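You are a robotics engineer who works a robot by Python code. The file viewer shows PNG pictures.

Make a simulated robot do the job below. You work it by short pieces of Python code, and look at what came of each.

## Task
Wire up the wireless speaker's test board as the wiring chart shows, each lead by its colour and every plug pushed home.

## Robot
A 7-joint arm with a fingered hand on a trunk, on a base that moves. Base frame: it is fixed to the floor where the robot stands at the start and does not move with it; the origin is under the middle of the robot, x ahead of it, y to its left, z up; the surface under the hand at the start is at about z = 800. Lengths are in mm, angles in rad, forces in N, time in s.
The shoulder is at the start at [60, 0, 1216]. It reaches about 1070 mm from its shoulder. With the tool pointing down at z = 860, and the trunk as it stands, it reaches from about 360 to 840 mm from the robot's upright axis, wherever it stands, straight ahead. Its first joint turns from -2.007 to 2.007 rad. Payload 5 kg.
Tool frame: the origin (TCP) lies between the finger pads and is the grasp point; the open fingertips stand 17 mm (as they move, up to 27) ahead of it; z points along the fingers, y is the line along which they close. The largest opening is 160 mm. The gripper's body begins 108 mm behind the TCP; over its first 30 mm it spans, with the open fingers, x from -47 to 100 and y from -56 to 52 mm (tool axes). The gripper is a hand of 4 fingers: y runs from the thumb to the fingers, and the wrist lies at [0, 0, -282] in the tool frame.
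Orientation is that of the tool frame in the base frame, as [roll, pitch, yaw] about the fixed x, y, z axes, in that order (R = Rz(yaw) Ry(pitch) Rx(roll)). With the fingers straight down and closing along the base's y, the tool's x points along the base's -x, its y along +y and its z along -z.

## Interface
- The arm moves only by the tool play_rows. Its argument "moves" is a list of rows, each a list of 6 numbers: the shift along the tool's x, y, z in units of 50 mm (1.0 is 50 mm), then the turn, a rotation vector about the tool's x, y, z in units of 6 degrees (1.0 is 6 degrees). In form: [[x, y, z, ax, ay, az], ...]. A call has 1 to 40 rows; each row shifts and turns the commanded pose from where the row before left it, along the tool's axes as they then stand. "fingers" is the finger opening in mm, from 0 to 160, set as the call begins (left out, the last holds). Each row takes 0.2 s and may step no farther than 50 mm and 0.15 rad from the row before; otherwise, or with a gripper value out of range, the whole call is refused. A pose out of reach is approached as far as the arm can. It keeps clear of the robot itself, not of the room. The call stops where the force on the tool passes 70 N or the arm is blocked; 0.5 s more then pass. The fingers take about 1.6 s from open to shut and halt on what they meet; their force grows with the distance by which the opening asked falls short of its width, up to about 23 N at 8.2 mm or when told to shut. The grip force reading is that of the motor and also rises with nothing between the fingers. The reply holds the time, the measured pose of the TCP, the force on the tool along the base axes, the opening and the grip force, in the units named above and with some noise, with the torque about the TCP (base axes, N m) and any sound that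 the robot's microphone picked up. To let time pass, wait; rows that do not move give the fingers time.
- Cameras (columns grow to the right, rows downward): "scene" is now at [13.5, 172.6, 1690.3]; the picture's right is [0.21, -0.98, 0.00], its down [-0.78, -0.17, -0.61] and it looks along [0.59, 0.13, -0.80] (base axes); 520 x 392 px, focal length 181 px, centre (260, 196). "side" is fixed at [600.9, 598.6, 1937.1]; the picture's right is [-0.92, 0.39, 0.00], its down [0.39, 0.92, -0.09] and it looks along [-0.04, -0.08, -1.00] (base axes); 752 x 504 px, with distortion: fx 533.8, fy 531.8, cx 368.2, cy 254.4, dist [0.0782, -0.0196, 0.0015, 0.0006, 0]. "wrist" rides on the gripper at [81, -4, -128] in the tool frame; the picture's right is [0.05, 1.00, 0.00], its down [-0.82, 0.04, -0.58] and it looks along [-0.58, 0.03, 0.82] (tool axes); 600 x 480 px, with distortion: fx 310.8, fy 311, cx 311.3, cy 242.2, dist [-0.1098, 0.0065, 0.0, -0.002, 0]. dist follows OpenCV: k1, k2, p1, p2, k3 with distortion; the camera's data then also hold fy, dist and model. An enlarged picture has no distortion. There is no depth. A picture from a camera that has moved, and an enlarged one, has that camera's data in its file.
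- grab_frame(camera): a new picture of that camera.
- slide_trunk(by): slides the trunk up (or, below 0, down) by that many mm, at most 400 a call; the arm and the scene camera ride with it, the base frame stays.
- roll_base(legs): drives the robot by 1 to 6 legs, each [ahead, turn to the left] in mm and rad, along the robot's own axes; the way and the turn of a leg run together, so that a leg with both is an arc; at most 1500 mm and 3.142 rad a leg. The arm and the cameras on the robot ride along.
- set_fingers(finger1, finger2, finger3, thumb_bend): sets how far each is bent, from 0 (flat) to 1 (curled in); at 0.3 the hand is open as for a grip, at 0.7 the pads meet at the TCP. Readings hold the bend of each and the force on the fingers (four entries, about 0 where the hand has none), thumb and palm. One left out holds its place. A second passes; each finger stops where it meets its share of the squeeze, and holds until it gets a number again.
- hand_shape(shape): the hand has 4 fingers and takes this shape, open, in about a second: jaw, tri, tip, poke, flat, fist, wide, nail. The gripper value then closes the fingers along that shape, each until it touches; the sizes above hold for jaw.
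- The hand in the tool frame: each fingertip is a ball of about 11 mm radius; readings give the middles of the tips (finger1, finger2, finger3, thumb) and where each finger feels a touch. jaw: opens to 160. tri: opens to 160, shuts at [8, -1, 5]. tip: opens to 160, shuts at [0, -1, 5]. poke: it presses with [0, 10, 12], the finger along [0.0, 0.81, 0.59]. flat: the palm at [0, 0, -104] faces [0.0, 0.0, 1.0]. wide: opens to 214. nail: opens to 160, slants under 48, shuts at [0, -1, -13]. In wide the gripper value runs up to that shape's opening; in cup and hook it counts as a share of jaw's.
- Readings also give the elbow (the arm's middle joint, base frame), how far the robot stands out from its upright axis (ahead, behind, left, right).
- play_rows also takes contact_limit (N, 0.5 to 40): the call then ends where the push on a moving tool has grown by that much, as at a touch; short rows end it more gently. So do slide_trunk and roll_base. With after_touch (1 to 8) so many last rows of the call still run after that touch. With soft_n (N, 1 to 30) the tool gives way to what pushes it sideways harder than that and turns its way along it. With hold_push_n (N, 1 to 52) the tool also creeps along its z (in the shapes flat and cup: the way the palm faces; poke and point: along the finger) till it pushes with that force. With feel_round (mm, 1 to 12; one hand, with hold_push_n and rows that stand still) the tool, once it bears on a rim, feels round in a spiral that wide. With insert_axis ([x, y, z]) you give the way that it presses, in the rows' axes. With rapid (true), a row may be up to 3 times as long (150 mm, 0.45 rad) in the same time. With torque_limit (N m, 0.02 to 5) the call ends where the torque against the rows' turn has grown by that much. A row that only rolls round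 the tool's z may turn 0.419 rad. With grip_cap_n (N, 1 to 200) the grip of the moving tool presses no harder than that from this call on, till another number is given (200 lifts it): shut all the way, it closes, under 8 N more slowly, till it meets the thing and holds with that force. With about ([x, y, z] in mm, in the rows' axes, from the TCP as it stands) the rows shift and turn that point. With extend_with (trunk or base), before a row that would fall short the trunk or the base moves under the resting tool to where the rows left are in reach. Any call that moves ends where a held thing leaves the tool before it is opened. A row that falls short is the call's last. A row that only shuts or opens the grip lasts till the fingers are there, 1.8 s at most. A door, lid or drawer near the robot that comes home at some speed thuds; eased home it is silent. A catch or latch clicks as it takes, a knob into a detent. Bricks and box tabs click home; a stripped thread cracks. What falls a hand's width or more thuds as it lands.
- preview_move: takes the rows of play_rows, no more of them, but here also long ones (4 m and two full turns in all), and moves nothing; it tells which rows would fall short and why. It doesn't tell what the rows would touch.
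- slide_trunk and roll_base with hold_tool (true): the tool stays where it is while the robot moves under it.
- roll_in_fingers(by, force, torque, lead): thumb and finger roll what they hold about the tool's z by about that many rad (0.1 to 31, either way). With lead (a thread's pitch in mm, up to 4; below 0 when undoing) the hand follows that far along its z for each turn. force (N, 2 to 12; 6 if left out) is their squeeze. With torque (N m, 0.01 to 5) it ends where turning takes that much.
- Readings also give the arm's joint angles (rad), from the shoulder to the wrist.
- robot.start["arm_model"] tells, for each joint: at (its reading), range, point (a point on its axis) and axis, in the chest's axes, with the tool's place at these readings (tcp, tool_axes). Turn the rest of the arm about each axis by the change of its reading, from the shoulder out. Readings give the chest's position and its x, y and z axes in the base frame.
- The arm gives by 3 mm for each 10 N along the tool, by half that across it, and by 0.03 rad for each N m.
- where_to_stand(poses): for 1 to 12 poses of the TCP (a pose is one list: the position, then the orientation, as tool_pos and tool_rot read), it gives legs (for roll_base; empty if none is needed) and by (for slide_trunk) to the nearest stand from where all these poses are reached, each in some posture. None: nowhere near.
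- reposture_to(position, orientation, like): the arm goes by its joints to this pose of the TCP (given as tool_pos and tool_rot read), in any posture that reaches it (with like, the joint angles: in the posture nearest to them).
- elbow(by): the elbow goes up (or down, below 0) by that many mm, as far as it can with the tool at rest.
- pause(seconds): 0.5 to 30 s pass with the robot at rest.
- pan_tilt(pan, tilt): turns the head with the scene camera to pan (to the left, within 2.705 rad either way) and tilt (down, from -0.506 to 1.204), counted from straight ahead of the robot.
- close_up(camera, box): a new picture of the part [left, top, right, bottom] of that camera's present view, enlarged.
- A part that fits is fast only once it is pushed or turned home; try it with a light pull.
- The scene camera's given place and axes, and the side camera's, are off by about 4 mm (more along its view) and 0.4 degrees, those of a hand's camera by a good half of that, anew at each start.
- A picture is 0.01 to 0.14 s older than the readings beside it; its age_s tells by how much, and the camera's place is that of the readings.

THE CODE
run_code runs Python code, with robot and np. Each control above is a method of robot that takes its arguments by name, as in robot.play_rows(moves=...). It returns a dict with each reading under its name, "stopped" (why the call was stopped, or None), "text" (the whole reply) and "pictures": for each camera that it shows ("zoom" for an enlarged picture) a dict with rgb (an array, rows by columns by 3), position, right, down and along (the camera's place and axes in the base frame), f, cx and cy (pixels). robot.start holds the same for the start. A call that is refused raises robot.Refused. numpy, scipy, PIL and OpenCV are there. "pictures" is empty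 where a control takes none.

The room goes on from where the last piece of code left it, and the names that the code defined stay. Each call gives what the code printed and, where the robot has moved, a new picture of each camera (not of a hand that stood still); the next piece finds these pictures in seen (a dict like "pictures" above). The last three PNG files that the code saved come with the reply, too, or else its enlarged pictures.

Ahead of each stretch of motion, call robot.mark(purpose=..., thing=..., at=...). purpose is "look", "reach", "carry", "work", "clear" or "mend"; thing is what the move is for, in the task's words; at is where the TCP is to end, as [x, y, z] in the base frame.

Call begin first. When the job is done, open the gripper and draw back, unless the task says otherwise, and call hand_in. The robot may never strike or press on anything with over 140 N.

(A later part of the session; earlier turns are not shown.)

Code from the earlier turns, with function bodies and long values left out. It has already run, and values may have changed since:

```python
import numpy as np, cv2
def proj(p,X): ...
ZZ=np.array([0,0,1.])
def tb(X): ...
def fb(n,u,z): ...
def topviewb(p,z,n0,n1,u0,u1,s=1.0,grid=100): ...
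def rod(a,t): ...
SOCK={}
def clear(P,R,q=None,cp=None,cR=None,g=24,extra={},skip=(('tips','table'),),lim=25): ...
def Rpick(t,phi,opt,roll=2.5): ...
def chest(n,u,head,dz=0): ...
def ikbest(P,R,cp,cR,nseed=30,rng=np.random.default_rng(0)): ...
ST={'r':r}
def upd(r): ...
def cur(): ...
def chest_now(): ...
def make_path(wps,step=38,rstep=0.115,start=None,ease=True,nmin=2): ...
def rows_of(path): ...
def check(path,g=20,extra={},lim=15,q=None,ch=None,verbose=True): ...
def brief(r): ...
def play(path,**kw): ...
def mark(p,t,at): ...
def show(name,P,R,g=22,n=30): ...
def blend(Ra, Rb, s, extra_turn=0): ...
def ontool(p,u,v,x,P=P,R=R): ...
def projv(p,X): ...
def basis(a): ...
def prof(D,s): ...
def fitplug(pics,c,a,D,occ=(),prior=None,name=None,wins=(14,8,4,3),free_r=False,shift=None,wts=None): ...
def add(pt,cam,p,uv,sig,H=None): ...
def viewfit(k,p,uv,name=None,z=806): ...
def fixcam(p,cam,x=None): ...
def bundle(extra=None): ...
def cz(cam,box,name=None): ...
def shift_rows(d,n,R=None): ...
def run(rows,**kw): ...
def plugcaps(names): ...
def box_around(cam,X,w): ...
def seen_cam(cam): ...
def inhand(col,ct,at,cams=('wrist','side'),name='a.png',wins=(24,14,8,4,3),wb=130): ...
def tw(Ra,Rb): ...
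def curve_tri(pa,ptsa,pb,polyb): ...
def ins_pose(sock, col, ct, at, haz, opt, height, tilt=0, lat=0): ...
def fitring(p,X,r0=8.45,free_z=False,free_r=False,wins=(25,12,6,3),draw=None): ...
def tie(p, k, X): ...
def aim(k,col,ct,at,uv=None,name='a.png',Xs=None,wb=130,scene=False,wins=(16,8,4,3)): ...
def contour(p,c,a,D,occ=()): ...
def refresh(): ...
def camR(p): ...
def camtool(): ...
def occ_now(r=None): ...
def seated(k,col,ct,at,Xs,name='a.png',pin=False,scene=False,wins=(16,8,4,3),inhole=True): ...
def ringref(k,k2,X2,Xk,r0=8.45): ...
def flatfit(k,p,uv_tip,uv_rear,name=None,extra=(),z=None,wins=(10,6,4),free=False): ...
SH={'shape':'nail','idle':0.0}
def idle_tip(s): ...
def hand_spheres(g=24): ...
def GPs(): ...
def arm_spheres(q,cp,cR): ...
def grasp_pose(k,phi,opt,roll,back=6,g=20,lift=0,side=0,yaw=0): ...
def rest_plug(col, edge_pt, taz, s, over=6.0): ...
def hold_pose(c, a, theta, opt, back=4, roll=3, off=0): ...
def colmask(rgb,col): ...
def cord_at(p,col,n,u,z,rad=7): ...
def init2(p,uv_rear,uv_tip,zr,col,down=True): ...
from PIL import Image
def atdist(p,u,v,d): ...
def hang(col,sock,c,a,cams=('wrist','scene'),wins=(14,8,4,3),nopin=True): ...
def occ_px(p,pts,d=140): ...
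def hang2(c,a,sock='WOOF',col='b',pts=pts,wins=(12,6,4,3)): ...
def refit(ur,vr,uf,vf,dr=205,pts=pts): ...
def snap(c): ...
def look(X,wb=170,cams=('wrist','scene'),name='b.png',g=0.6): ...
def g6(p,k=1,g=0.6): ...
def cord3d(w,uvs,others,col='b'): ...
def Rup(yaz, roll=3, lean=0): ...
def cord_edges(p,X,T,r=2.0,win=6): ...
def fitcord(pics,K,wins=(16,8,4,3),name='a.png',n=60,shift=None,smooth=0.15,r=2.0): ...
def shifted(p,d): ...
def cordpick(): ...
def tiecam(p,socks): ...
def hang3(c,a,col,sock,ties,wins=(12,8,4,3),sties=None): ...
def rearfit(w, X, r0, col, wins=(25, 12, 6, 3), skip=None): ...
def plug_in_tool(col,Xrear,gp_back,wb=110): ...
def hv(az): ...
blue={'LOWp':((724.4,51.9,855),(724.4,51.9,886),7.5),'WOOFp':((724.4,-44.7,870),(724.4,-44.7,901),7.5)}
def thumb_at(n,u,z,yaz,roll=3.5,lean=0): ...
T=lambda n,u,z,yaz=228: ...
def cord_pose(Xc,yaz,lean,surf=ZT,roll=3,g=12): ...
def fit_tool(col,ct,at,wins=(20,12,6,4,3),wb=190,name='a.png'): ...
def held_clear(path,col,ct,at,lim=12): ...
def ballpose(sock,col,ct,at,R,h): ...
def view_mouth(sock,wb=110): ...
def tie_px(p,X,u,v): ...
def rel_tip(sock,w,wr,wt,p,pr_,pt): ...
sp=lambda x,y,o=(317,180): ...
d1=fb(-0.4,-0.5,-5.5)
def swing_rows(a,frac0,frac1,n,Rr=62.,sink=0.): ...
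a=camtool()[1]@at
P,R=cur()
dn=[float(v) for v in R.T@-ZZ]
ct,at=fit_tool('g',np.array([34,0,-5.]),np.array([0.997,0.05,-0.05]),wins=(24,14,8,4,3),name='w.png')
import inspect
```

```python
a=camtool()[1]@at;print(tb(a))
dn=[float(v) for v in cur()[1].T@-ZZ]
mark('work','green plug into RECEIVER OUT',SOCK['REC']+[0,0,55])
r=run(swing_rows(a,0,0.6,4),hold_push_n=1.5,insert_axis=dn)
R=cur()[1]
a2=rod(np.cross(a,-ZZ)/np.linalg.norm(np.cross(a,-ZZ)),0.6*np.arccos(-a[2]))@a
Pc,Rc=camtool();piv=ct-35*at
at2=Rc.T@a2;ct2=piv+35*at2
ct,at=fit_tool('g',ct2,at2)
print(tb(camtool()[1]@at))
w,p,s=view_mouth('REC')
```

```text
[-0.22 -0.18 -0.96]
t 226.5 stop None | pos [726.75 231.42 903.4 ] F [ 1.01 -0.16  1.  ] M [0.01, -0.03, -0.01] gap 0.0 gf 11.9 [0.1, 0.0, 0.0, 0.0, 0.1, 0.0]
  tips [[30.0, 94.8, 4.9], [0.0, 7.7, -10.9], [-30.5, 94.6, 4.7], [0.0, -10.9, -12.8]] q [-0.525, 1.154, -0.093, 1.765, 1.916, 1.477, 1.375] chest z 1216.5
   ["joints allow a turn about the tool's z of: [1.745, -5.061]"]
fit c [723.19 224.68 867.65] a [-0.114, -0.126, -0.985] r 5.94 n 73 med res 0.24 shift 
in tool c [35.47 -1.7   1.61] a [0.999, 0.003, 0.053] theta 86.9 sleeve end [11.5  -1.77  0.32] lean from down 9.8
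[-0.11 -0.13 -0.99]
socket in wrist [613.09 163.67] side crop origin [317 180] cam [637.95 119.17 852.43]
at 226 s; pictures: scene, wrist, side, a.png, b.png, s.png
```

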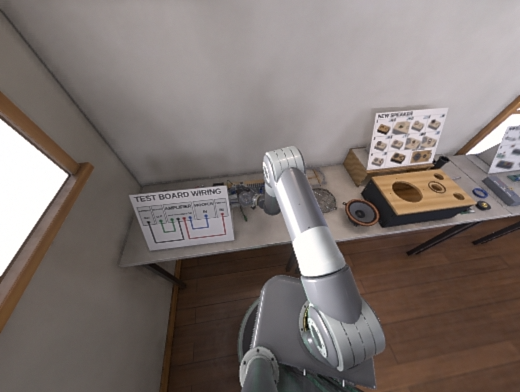

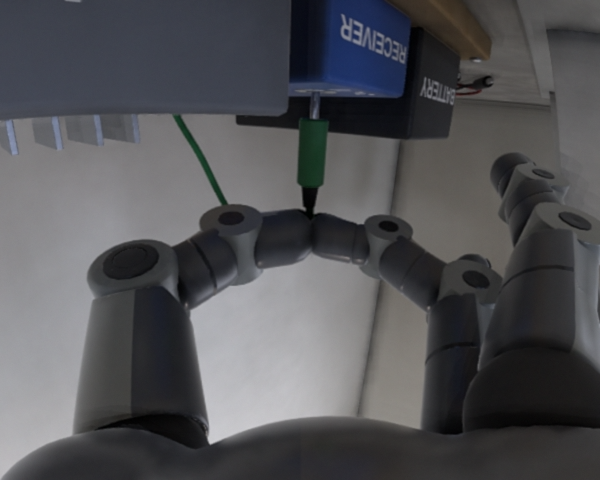

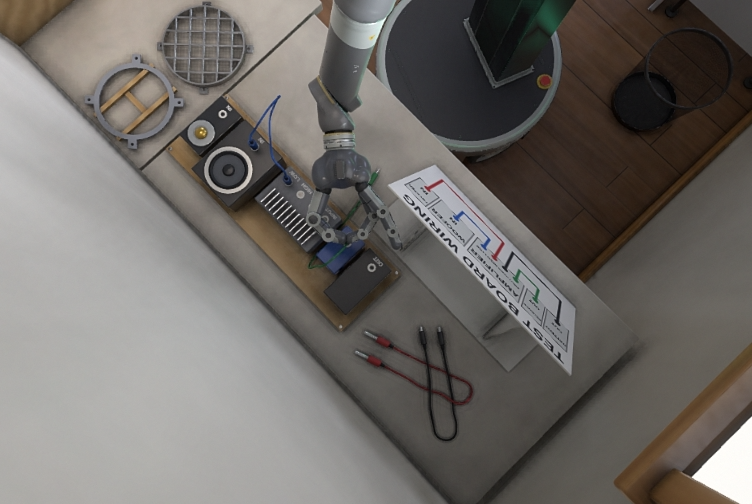

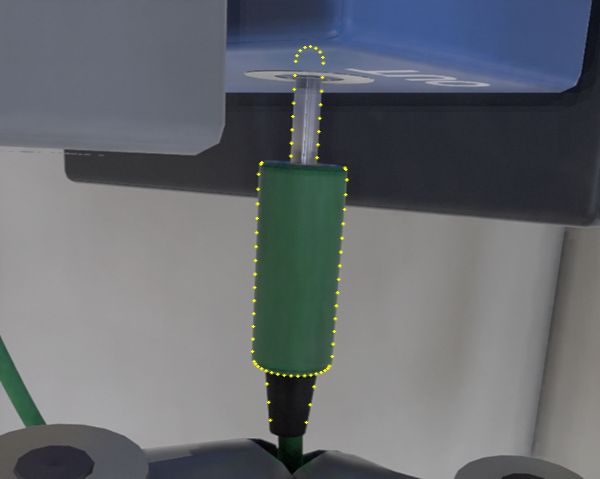

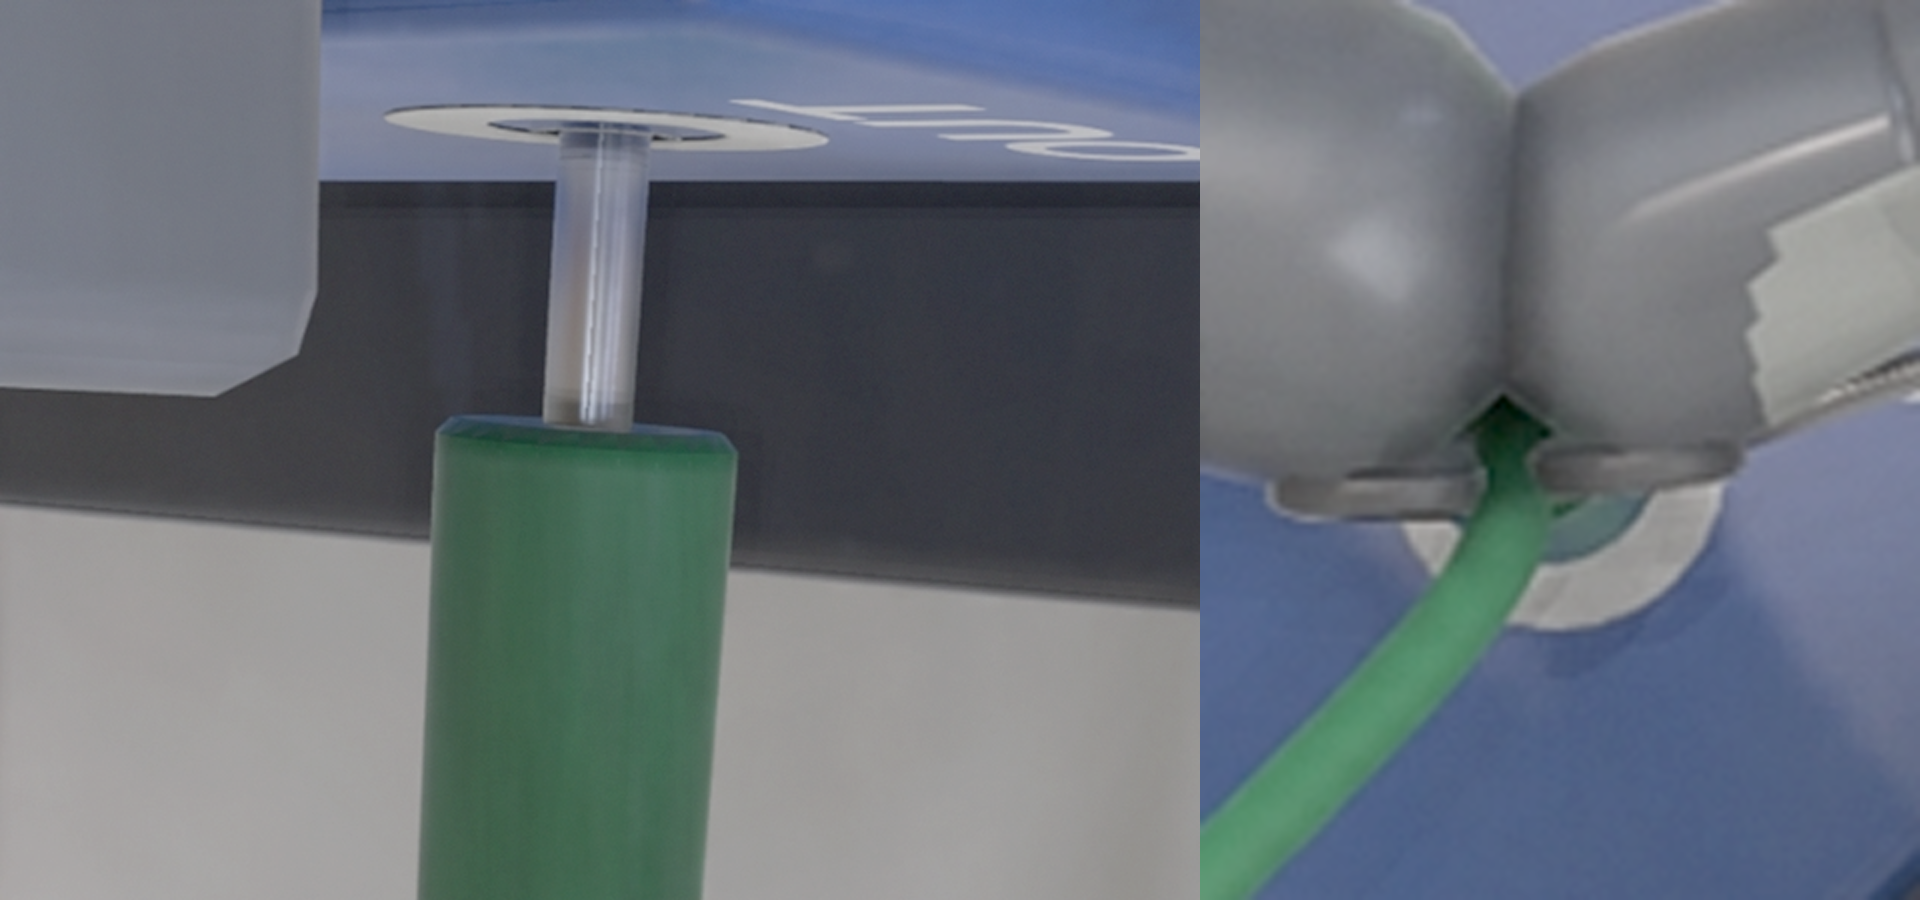

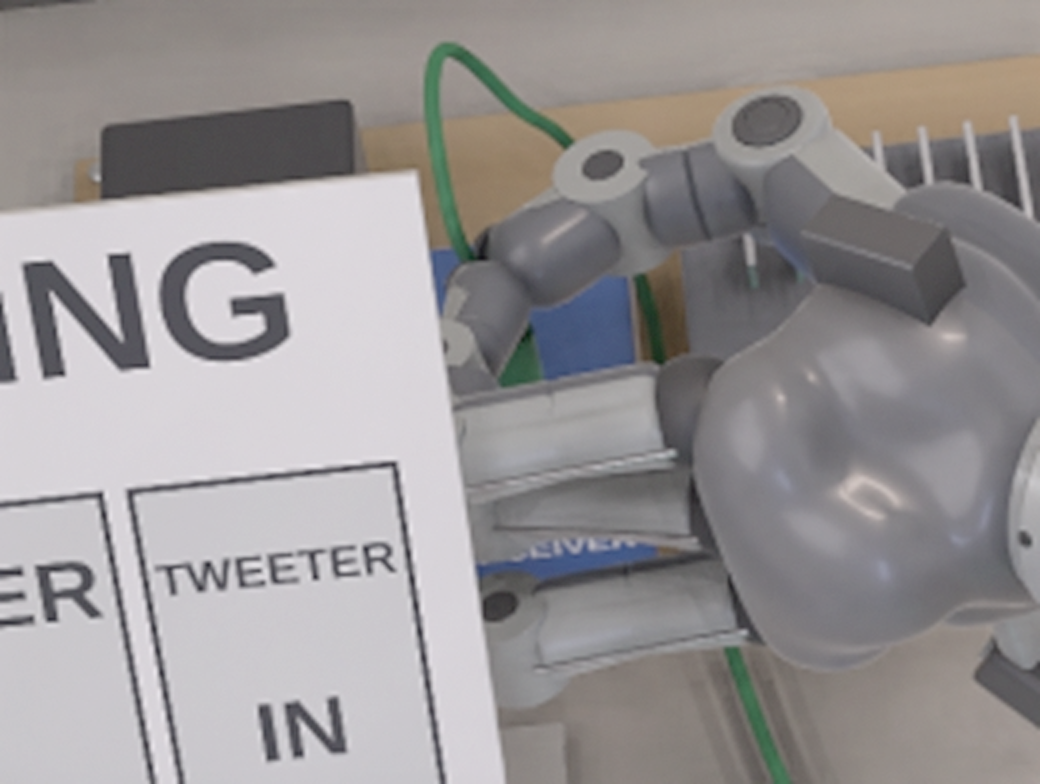

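```python
w,p,s=ST['pics'];Xs=SOCK['REC']
uv0=proj(p,Xs+[0,0,10]).astype(int)
K=8;im=cv2.resize(g6(p)[uv0[1]-60:uv0[1]+60,uv0[0]-60:uv0[0]+60],None,fx=K,fy=K,interpolation=cv2.INTER_CUBIC)
def px(X): return ((proj(p,X)-(uv0-60)+0.5)*K-0.5)
for h,col in((0,(255,0,0)),(53,(255,255,0)),(59,(255,255,0)),(67,(255,255,0))):
    u=px(Xs+[0,0,h]);cv2.circle(im,tuple(int(v) for v in u),4,col,-1)
P,R=cur()
for t in([-8,-1.7,-1],[0,-1.7,0],[8,-1.7,0]):
    u=px(P+R@t);cv2.circle(im,tuple(int(v) for v in u),4,(0,255,255),-1)
print(px(Xs+[0,0,59]+fb(5,0,0))-px(Xs+[0,0,59]),px(Xs+[0,0,59]+fb(0,5,0))-px(Xs+[0,0,59]))
Image.fromarray(im).save('b.png')
w2=cz('wrist',box_around('wrist',Xs+[0,0,10],70));Image.fromarray(g6(w2,2)).save('a.png')
print(tb(np.array(ST['r']['wrist_force'])))
```

```text
[-101.01   96.01] [96.21 99.99]
[ 1.01 -0.16  1.  ]
at 226 s; pictures: b.png, a.png
```

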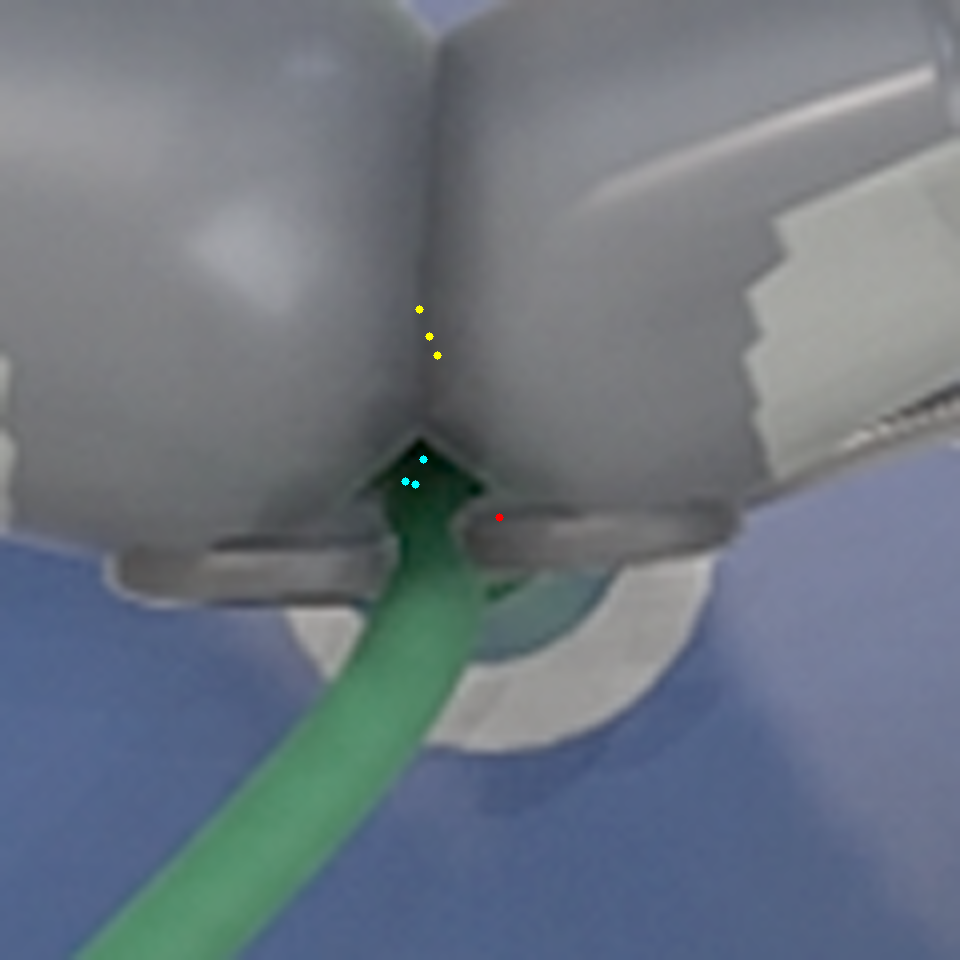

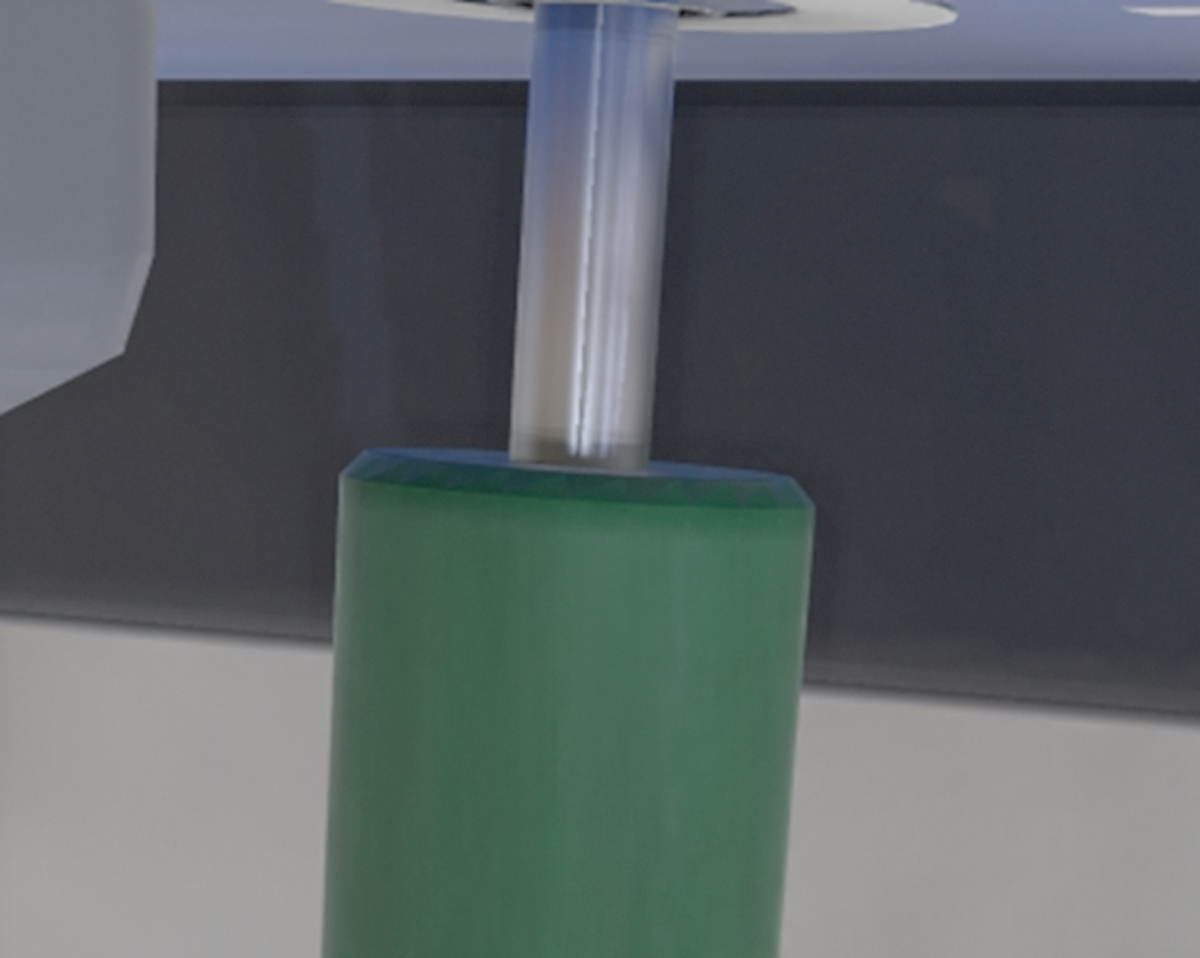

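```python
dn=[float(v) for v in cur()[1].T@-ZZ]
r=run(shift_rows(fb(-4.0,-3.8,0),3)+[[0]*6],hold_push_n=3,insert_axis=dn,grip_cap_n=18)
def over(sock,hs=(0,53,59)):
    Xs=SOCK[sock];w=cz('wrist',box_around('wrist',Xs+[0,0,22],170));p=cz('side',box_around('side',Xs+[0,0,10],110));ST['pics']=[w,p]
    uv0=proj(p,Xs+[0,0,10]).astype(int)
    K=8;im=cv2.resize(g6(p)[uv0[1]-60:uv0[1]+60,uv0[0]-60:uv0[0]+60],None,fx=K,fy=K,interpolation=cv2.INTER_CUBIC)
    px=lambda X:((proj(p,X)-(uv0-60)+0.5)*K-0.5)
    for h in hs: u=px(Xs+[0,0,h]);cv2.circle(im,tuple(int(v) for v in u),4,(255,255*(h>0),0),-1);print(h,u)
    Image.fromarray(np.hstack([g6(w,2)[:960],im])).save('b.png')
over('REC')
```

```text
t 227.4 stop None | pos [723.45 228.6  902.7 ] F [-0.54 -0.01  2.7 ] M [-0.01, 0.0, -0.01] gap 0.0 gf 18.5 [0.0, 0.1, 0.0, 0.1, 0.1, 0.0]
  tips [[30.0, 94.8, 4.9], [0.5, 6.4, -10.7], [-30.5, 94.6, 4.7], [0.0, -10.9, -12.8]] q [-0.52, 1.152, -0.093, 1.775, 1.909, 1.487, 1.363] chest z 1216.6
   ["joints allow a turn about the tool's z of: [1.745, -5.061]"]
0 [499.73 517.81]
53 [437.31 355.49]
59 [429.85 336.08]
Traceback (most recent call last):
  File "code162", line 10, in <module>
    over('REC')
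    ~~~~^^^^^^^
  File "code162", line 9, in over
    Image.fromarray(np.hstack([g6(w,2)[:960],im])).save('b.png')
                    ~~~~~~~~~^^^^^^^^^^^^^^^^^^^^
ValueError: all the input array dimensions except for the concatenation axis must match exactly, but along dimension 0, the array at index 0 has size 958 and the array at index 1 has size 960
at 227 s; pictures: scene, wrist, side, 642_zoom.png, 644_zoom.png
```

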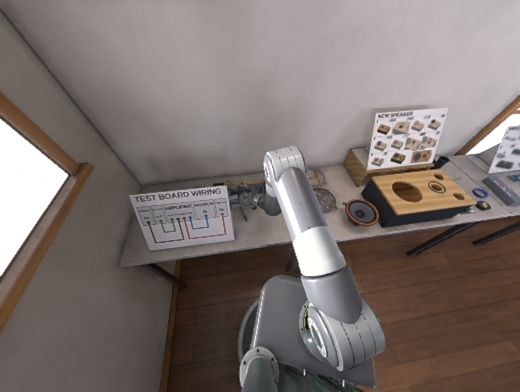

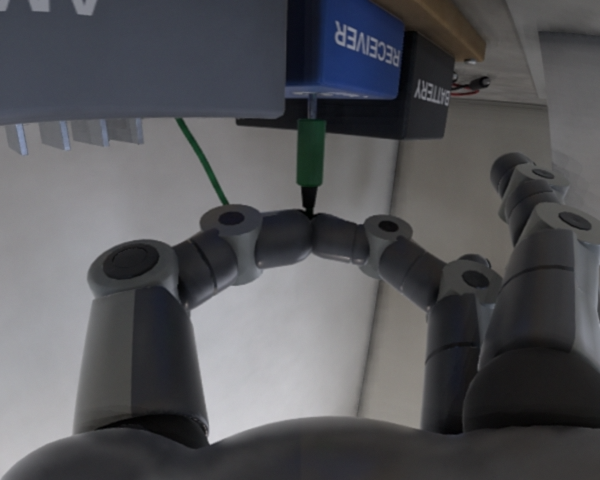

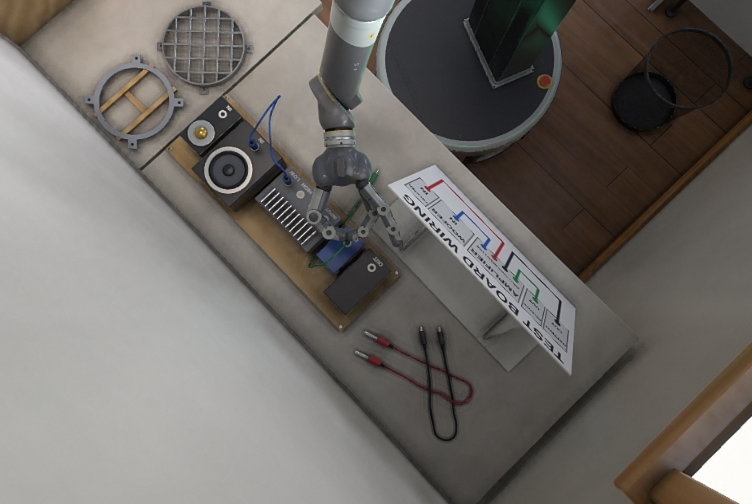

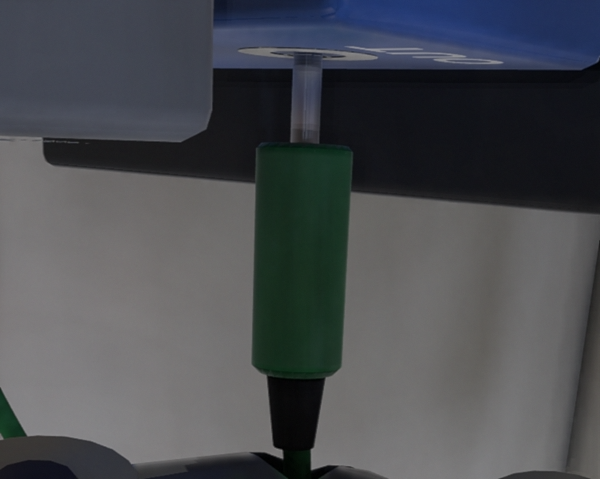

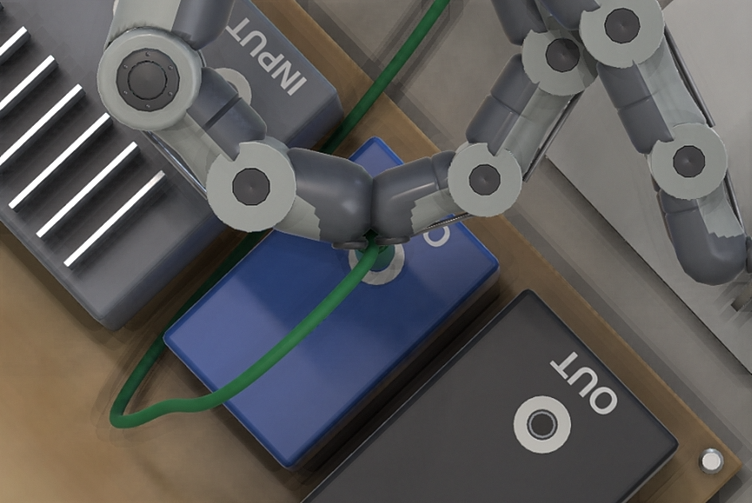

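```python
def over(sock,hs=(0,53,59),wb=170,wz=22):
    Xs=SOCK[sock];w=cz('wrist',box_around('wrist',Xs+[0,0,wz],wb));p=cz('side',box_around('side',Xs+[0,0,10],110));ST['pics']=[w,p]
    uv0=proj(p,Xs+[0,0,10]).astype(int)
    K=8;im=cv2.resize(g6(p)[uv0[1]-60:uv0[1]+60,uv0[0]-60:uv0[0]+60],None,fx=K,fy=K,interpolation=cv2.INTER_CUBIC)
    px=lambda X:((proj(p,X)-(uv0-60)+0.5)*K-0.5)
    for h in hs: u=px(Xs+[0,0,h]);cv2.circle(im,tuple(int(v) for v in u),4,(255,255*(h>0),0),-1);print(h,u)
    Image.fromarray(np.hstack([g6(w,2)[:940],im[:940]])).save('b.png')
over('REC')
```

```text
0 [499.73 517.81]
53 [437.31 355.49]
59 [429.85 336.08]
at 227 s; pictures: none, as the robot has not moved
```

View /tmp/b.png

```text
The path /tmp/b.png does not exist. Please provide a valid path.
```

```python
import os;print(os.getcwd(),os.listdir('.')[-5:]);im=Image.open('b.png');im.save('a.png')
```

```text
/workdir/runs/start0 ['printed.txt', 'pics', 'ring.png', 'side.png', 'b.png']
at 227 s; pictures: none, as the robot has not moved
```

```python
def over(sock,hs=(0,53,59),wb=170,wz=22):
    Xs=SOCK[sock];w=cz('wrist',box_around('wrist',Xs+[0,0,wz],wb));p=cz('side',box_around('side',Xs+[0,0,10],110));ST['pics']=[w,p]
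    uv0=proj(p,Xs+[0,0,10]).astype(int)
    K=8;im=cv2.resize(g6(p)[uv0[1]-60:uv0[1]+60,uv0[0]-60:uv0[0]+60],None,fx=K,fy=K,interpolation=cv2.INTER_CUBIC)
    px=lambda X:((proj(p,X)-(uv0-60)+0.5)*K-0.5)
    for h in hs: u=px(Xs+[0,0,h]);cv2.circle(im,tuple(int(v) for v in u),4,(255,255*(h>0),0),-1);print(h,u)
    Image.fromarray(np.hstack([im[:940],g6(w,2)[:940,200:1000]])).save('b.png')
over('REC')
```

```text
0 [499.73 517.81]
53 [437.31 355.49]
59 [429.85 336.08]
at 227 s; pictures: b.png
```

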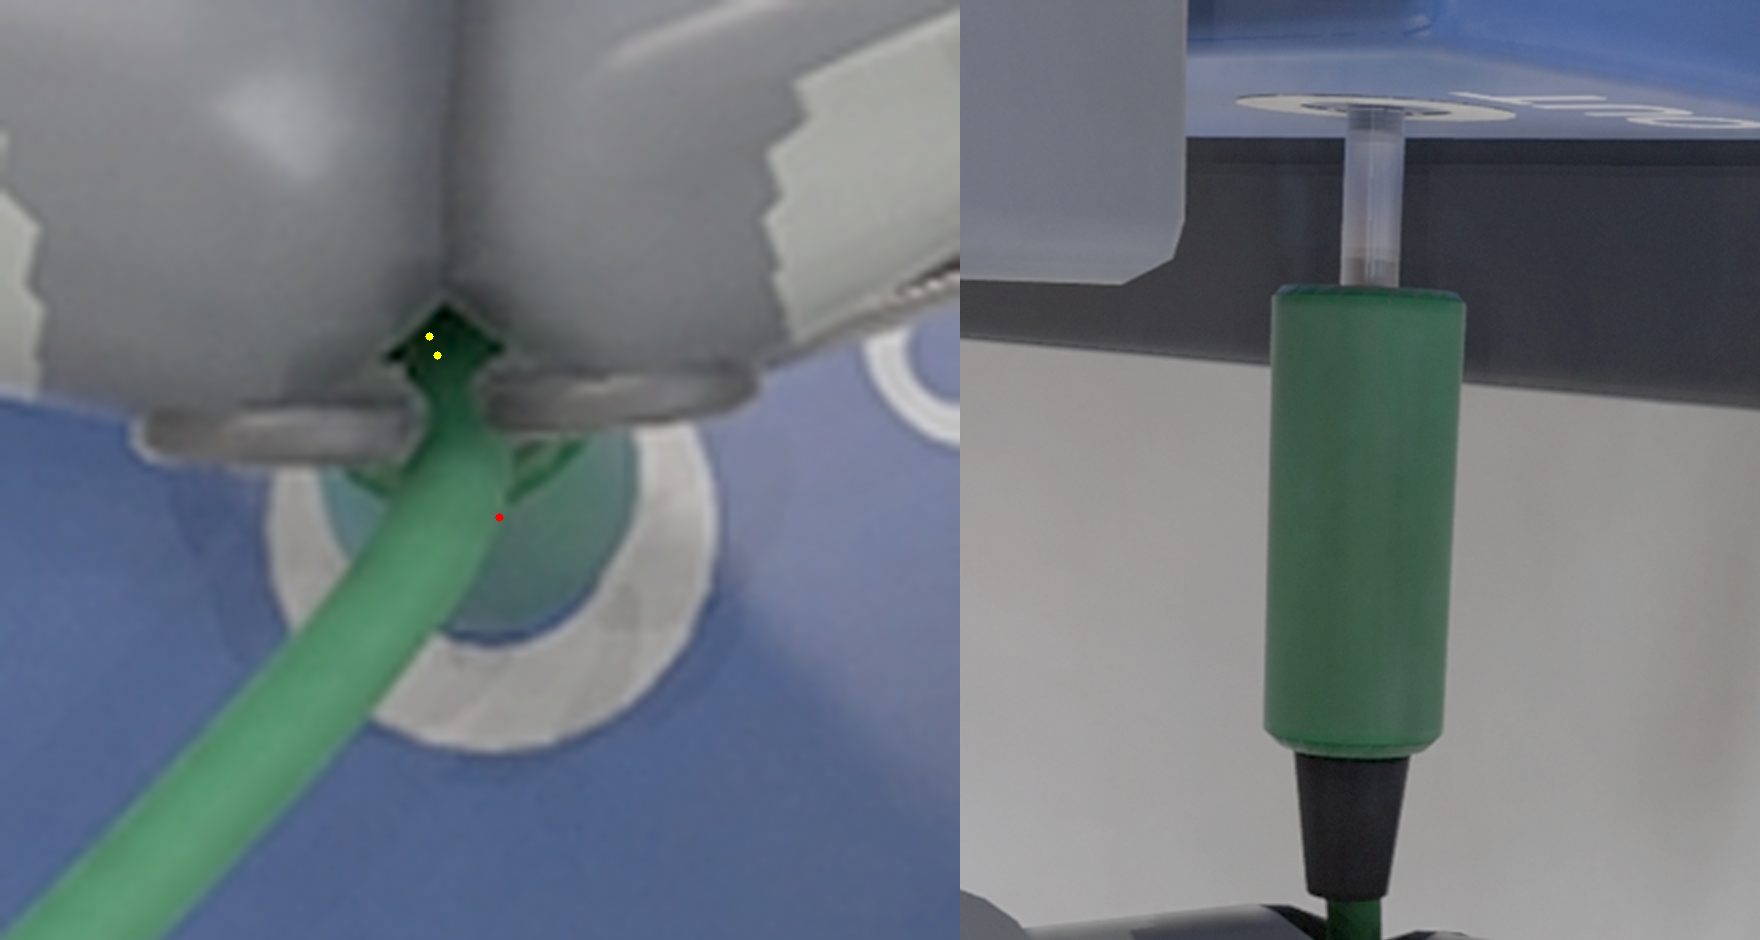

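```python
mark('work','green plug into RECEIVER OUT',SOCK['REC']+[0,0,46])
r=run(shift_rows([0,0,-15],7),contact_limit=13,grip_cap_n=22)
over('REC',(0,42,48),wz=16)
```

```text
t 229.1 stop None | pos [724.19 228.85 892.7 ] F [ 1.5   1.15 13.6 ] M [-0.04, 0.03, -0.06] gap 0.0 gf 17.0 [0.1, 0.0, 0.1, 0.0, 0.1, 0.1]
  tips [[30.0, 94.8, 4.9], [0.5, 6.4, -10.7], [-30.5, 94.6, 4.7], [0.0, -10.9, -12.8]] q [-0.515, 1.18, -0.087, 1.754, 1.909, 1.496, 1.351] chest z 1216.9
   ["joints allow a turn about the tool's z of: [1.745, -4.887]"]
0 [499.73 517.81]
42 [450.78 390.51]
48 [443.47 371.5 ]
at 229 s; pictures: scene, wrist, side, b.png
```

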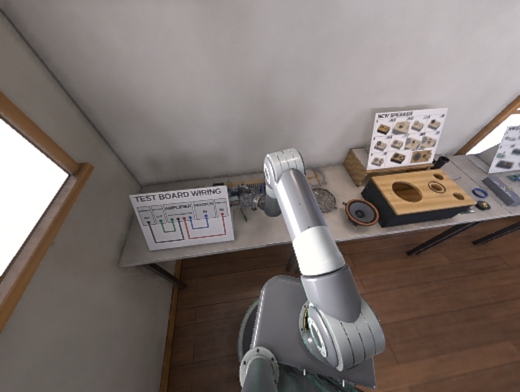

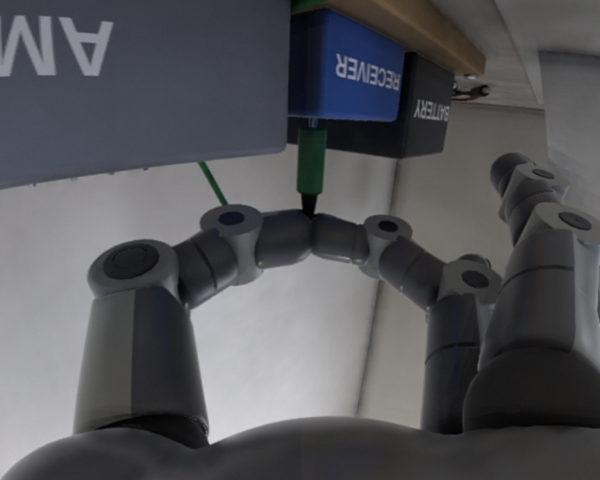

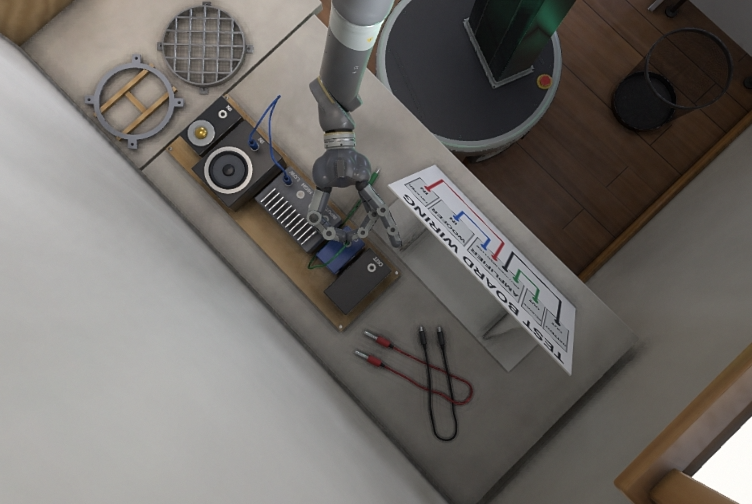

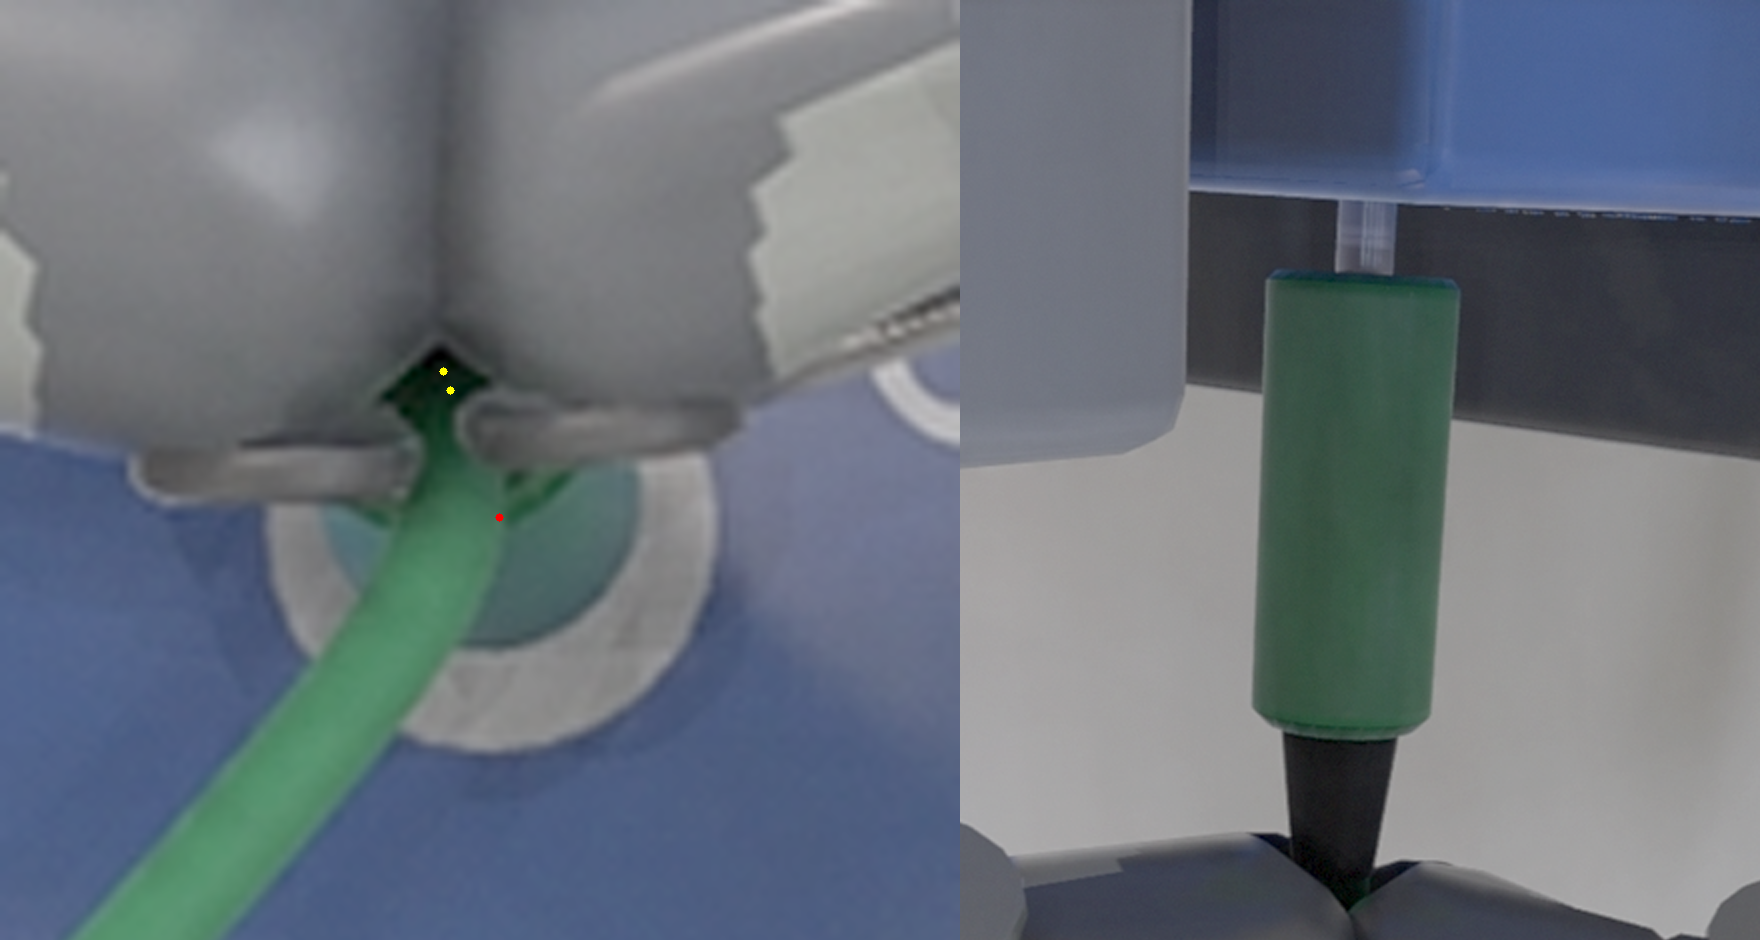

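```python
r=run(shift_rows(fb(-0.3,-0.3,-7.5),5),contact_limit=8)
over('REC',(0,38,44),wz=14)
```

```text
t 230.8 stop stopped in row 5: the force on the tool changed by as much as was asked; the commanded pose now lies on the row's line, as far along as the tool got | pos [724.74 230.04 889.6 ] F [0.27 2.14 7.4 ] M [0.03, -0.05, -0.03] gap 0.0 gf 8.3 [0.0, 0.0, 0.1, 0.1, 0.1, 0.1]
  tips [[30.4, 115.4, -8.1], [0.5, 6.4, -10.7], [-29.9, 114.9, -7.3], [-0.2, -10.8, -12.4]] q [-0.511, 1.189, -0.082, 1.745, 1.909, 1.497, 1.344] chest z 1216.7
   ["joints allow a turn about the tool's z of: [1.745, -4.887]", 'heard: snap', "stopped in row 5: the force on the tool changed by as much as was asked; the commanded pose now lies on the row's line, as far along as the tool got"]
0 [499.73 517.81]
38 [455.61 403.07]
44 [448.35 384.2 ]
at 231 s; pictures: scene, wrist, side, b.png
```

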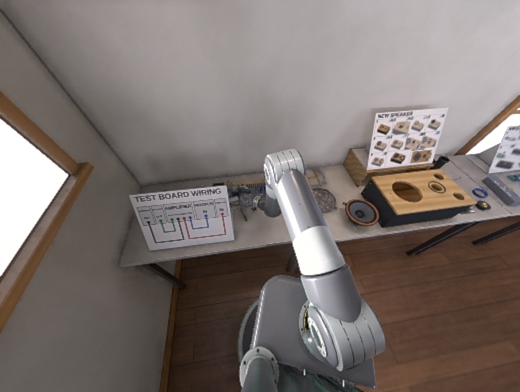

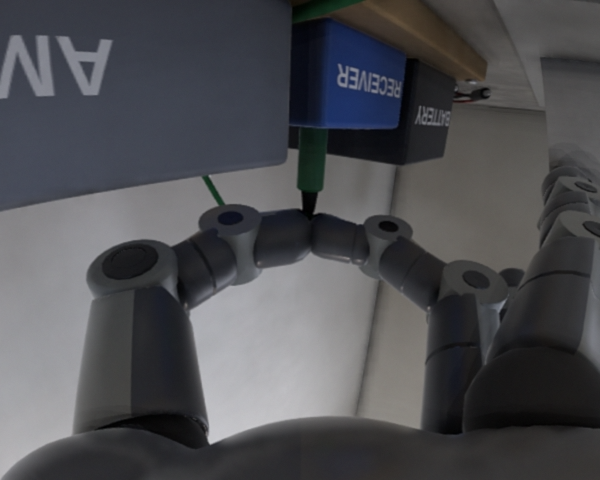

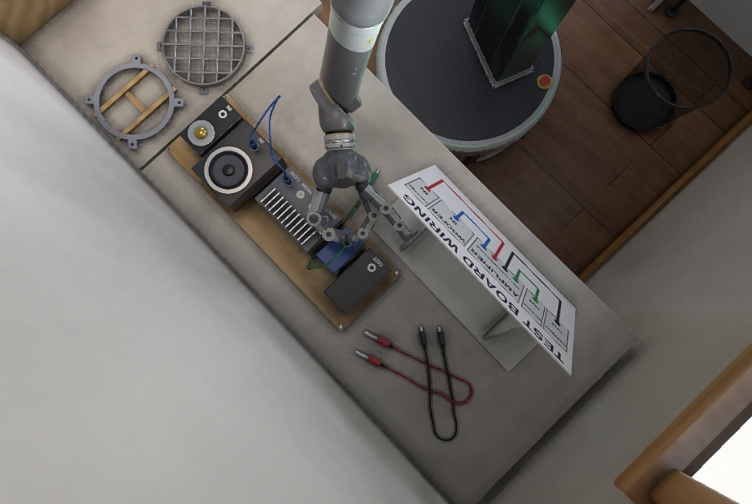

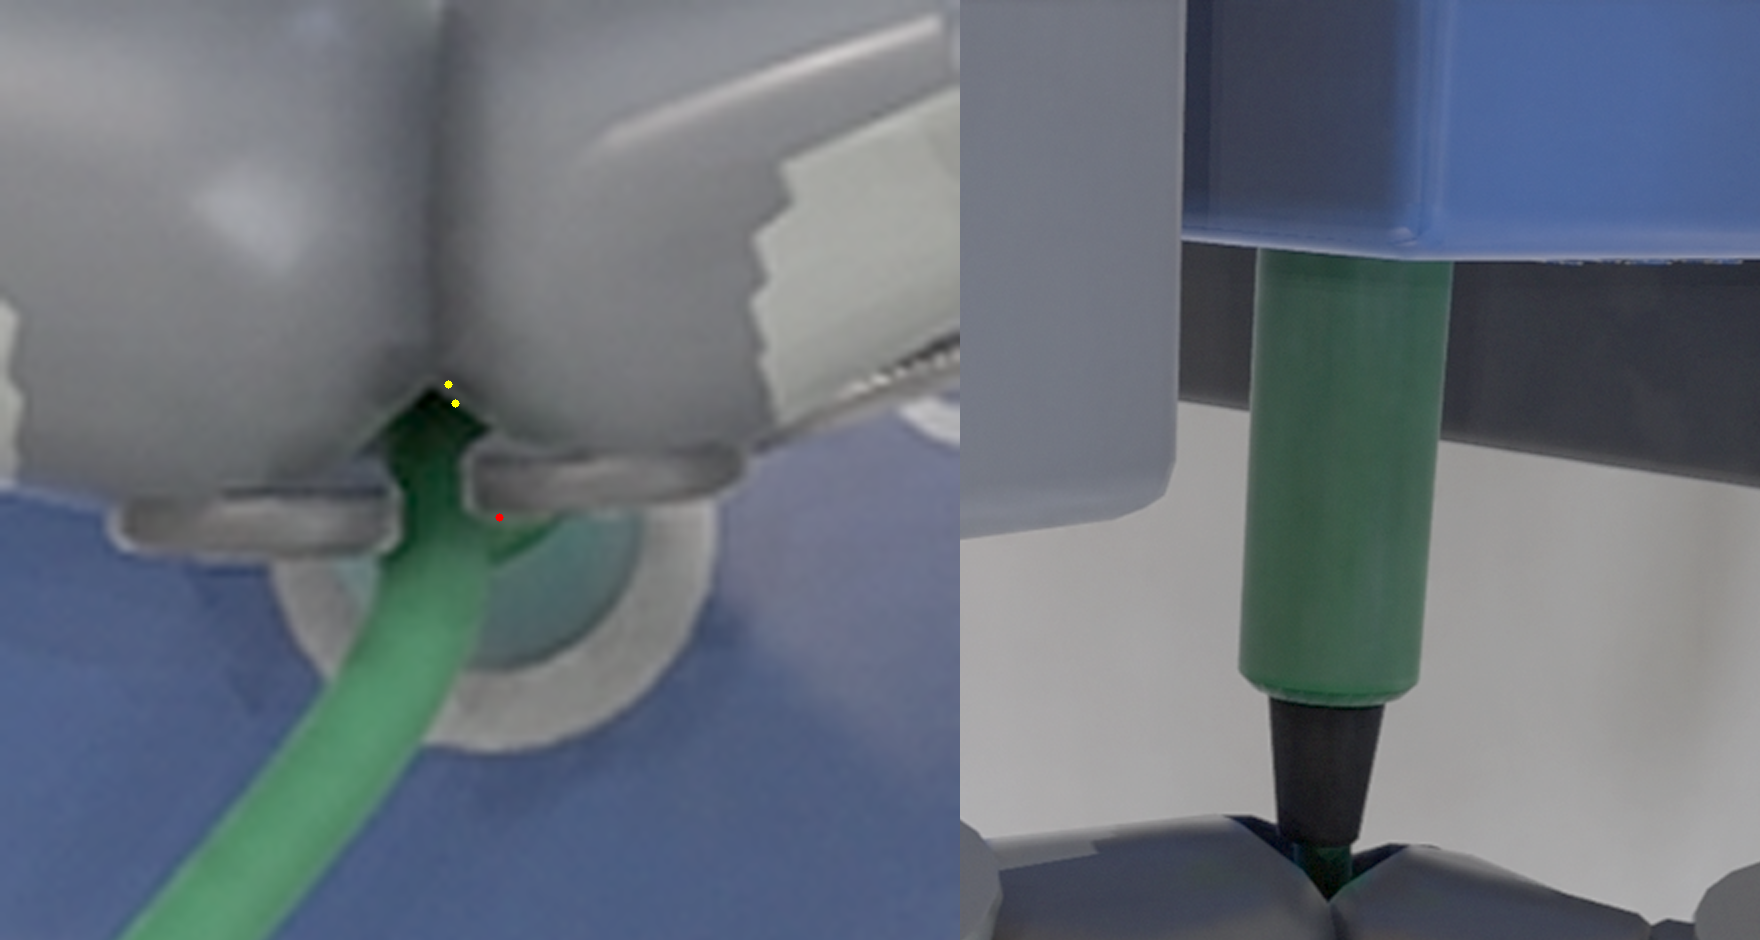

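```python
SH['idle']=0.0
P,R=cur();cp,cR=chest_now();print(clear(P,R,np.array(ST['r']['joint angles']),cp,cR,g=0,extra=blue,lim=20))
mark('work','light pull on the green plug in RECEIVER OUT',P+[0,0,3])
r=run(shift_rows(fb(-0.5,-1,6.5),4),contact_limit=11)
over('REC',(0,38,44),wz=14)
```

```text
[(4.7, 'f3', 'sR0'), (5.5, 'f1', 'sR0'), (9.2, 'f1', 'sR1'), (18.5, 'cam', 'table')]
t 232.1 stop None | pos [722.85 228.72 893.  ] F [ 1.03  2.18 -1.5 ] M [0.05, 0.03, 0.0] gap 0.0 gf 19.2 [0.0, 0.1, 0.1, 0.0, 0.0, 0.1]
  tips [[30.2, 104.4, -0.2], [0.5, 6.4, -10.7], [-30.0, 104.3, -0.4], [-0.2, -10.8, -12.4]] q [-0.511, 1.171, -0.084, 1.763, 1.909, 1.484, 1.354] chest z 1216.2
   ["joints allow a turn about the tool's z of: [1.745, -4.887]"]
0 [499.73 517.81]
38 [455.61 403.07]
44 [448.35 384.2 ]
at 232 s; pictures: scene, wrist, side, b.png
```

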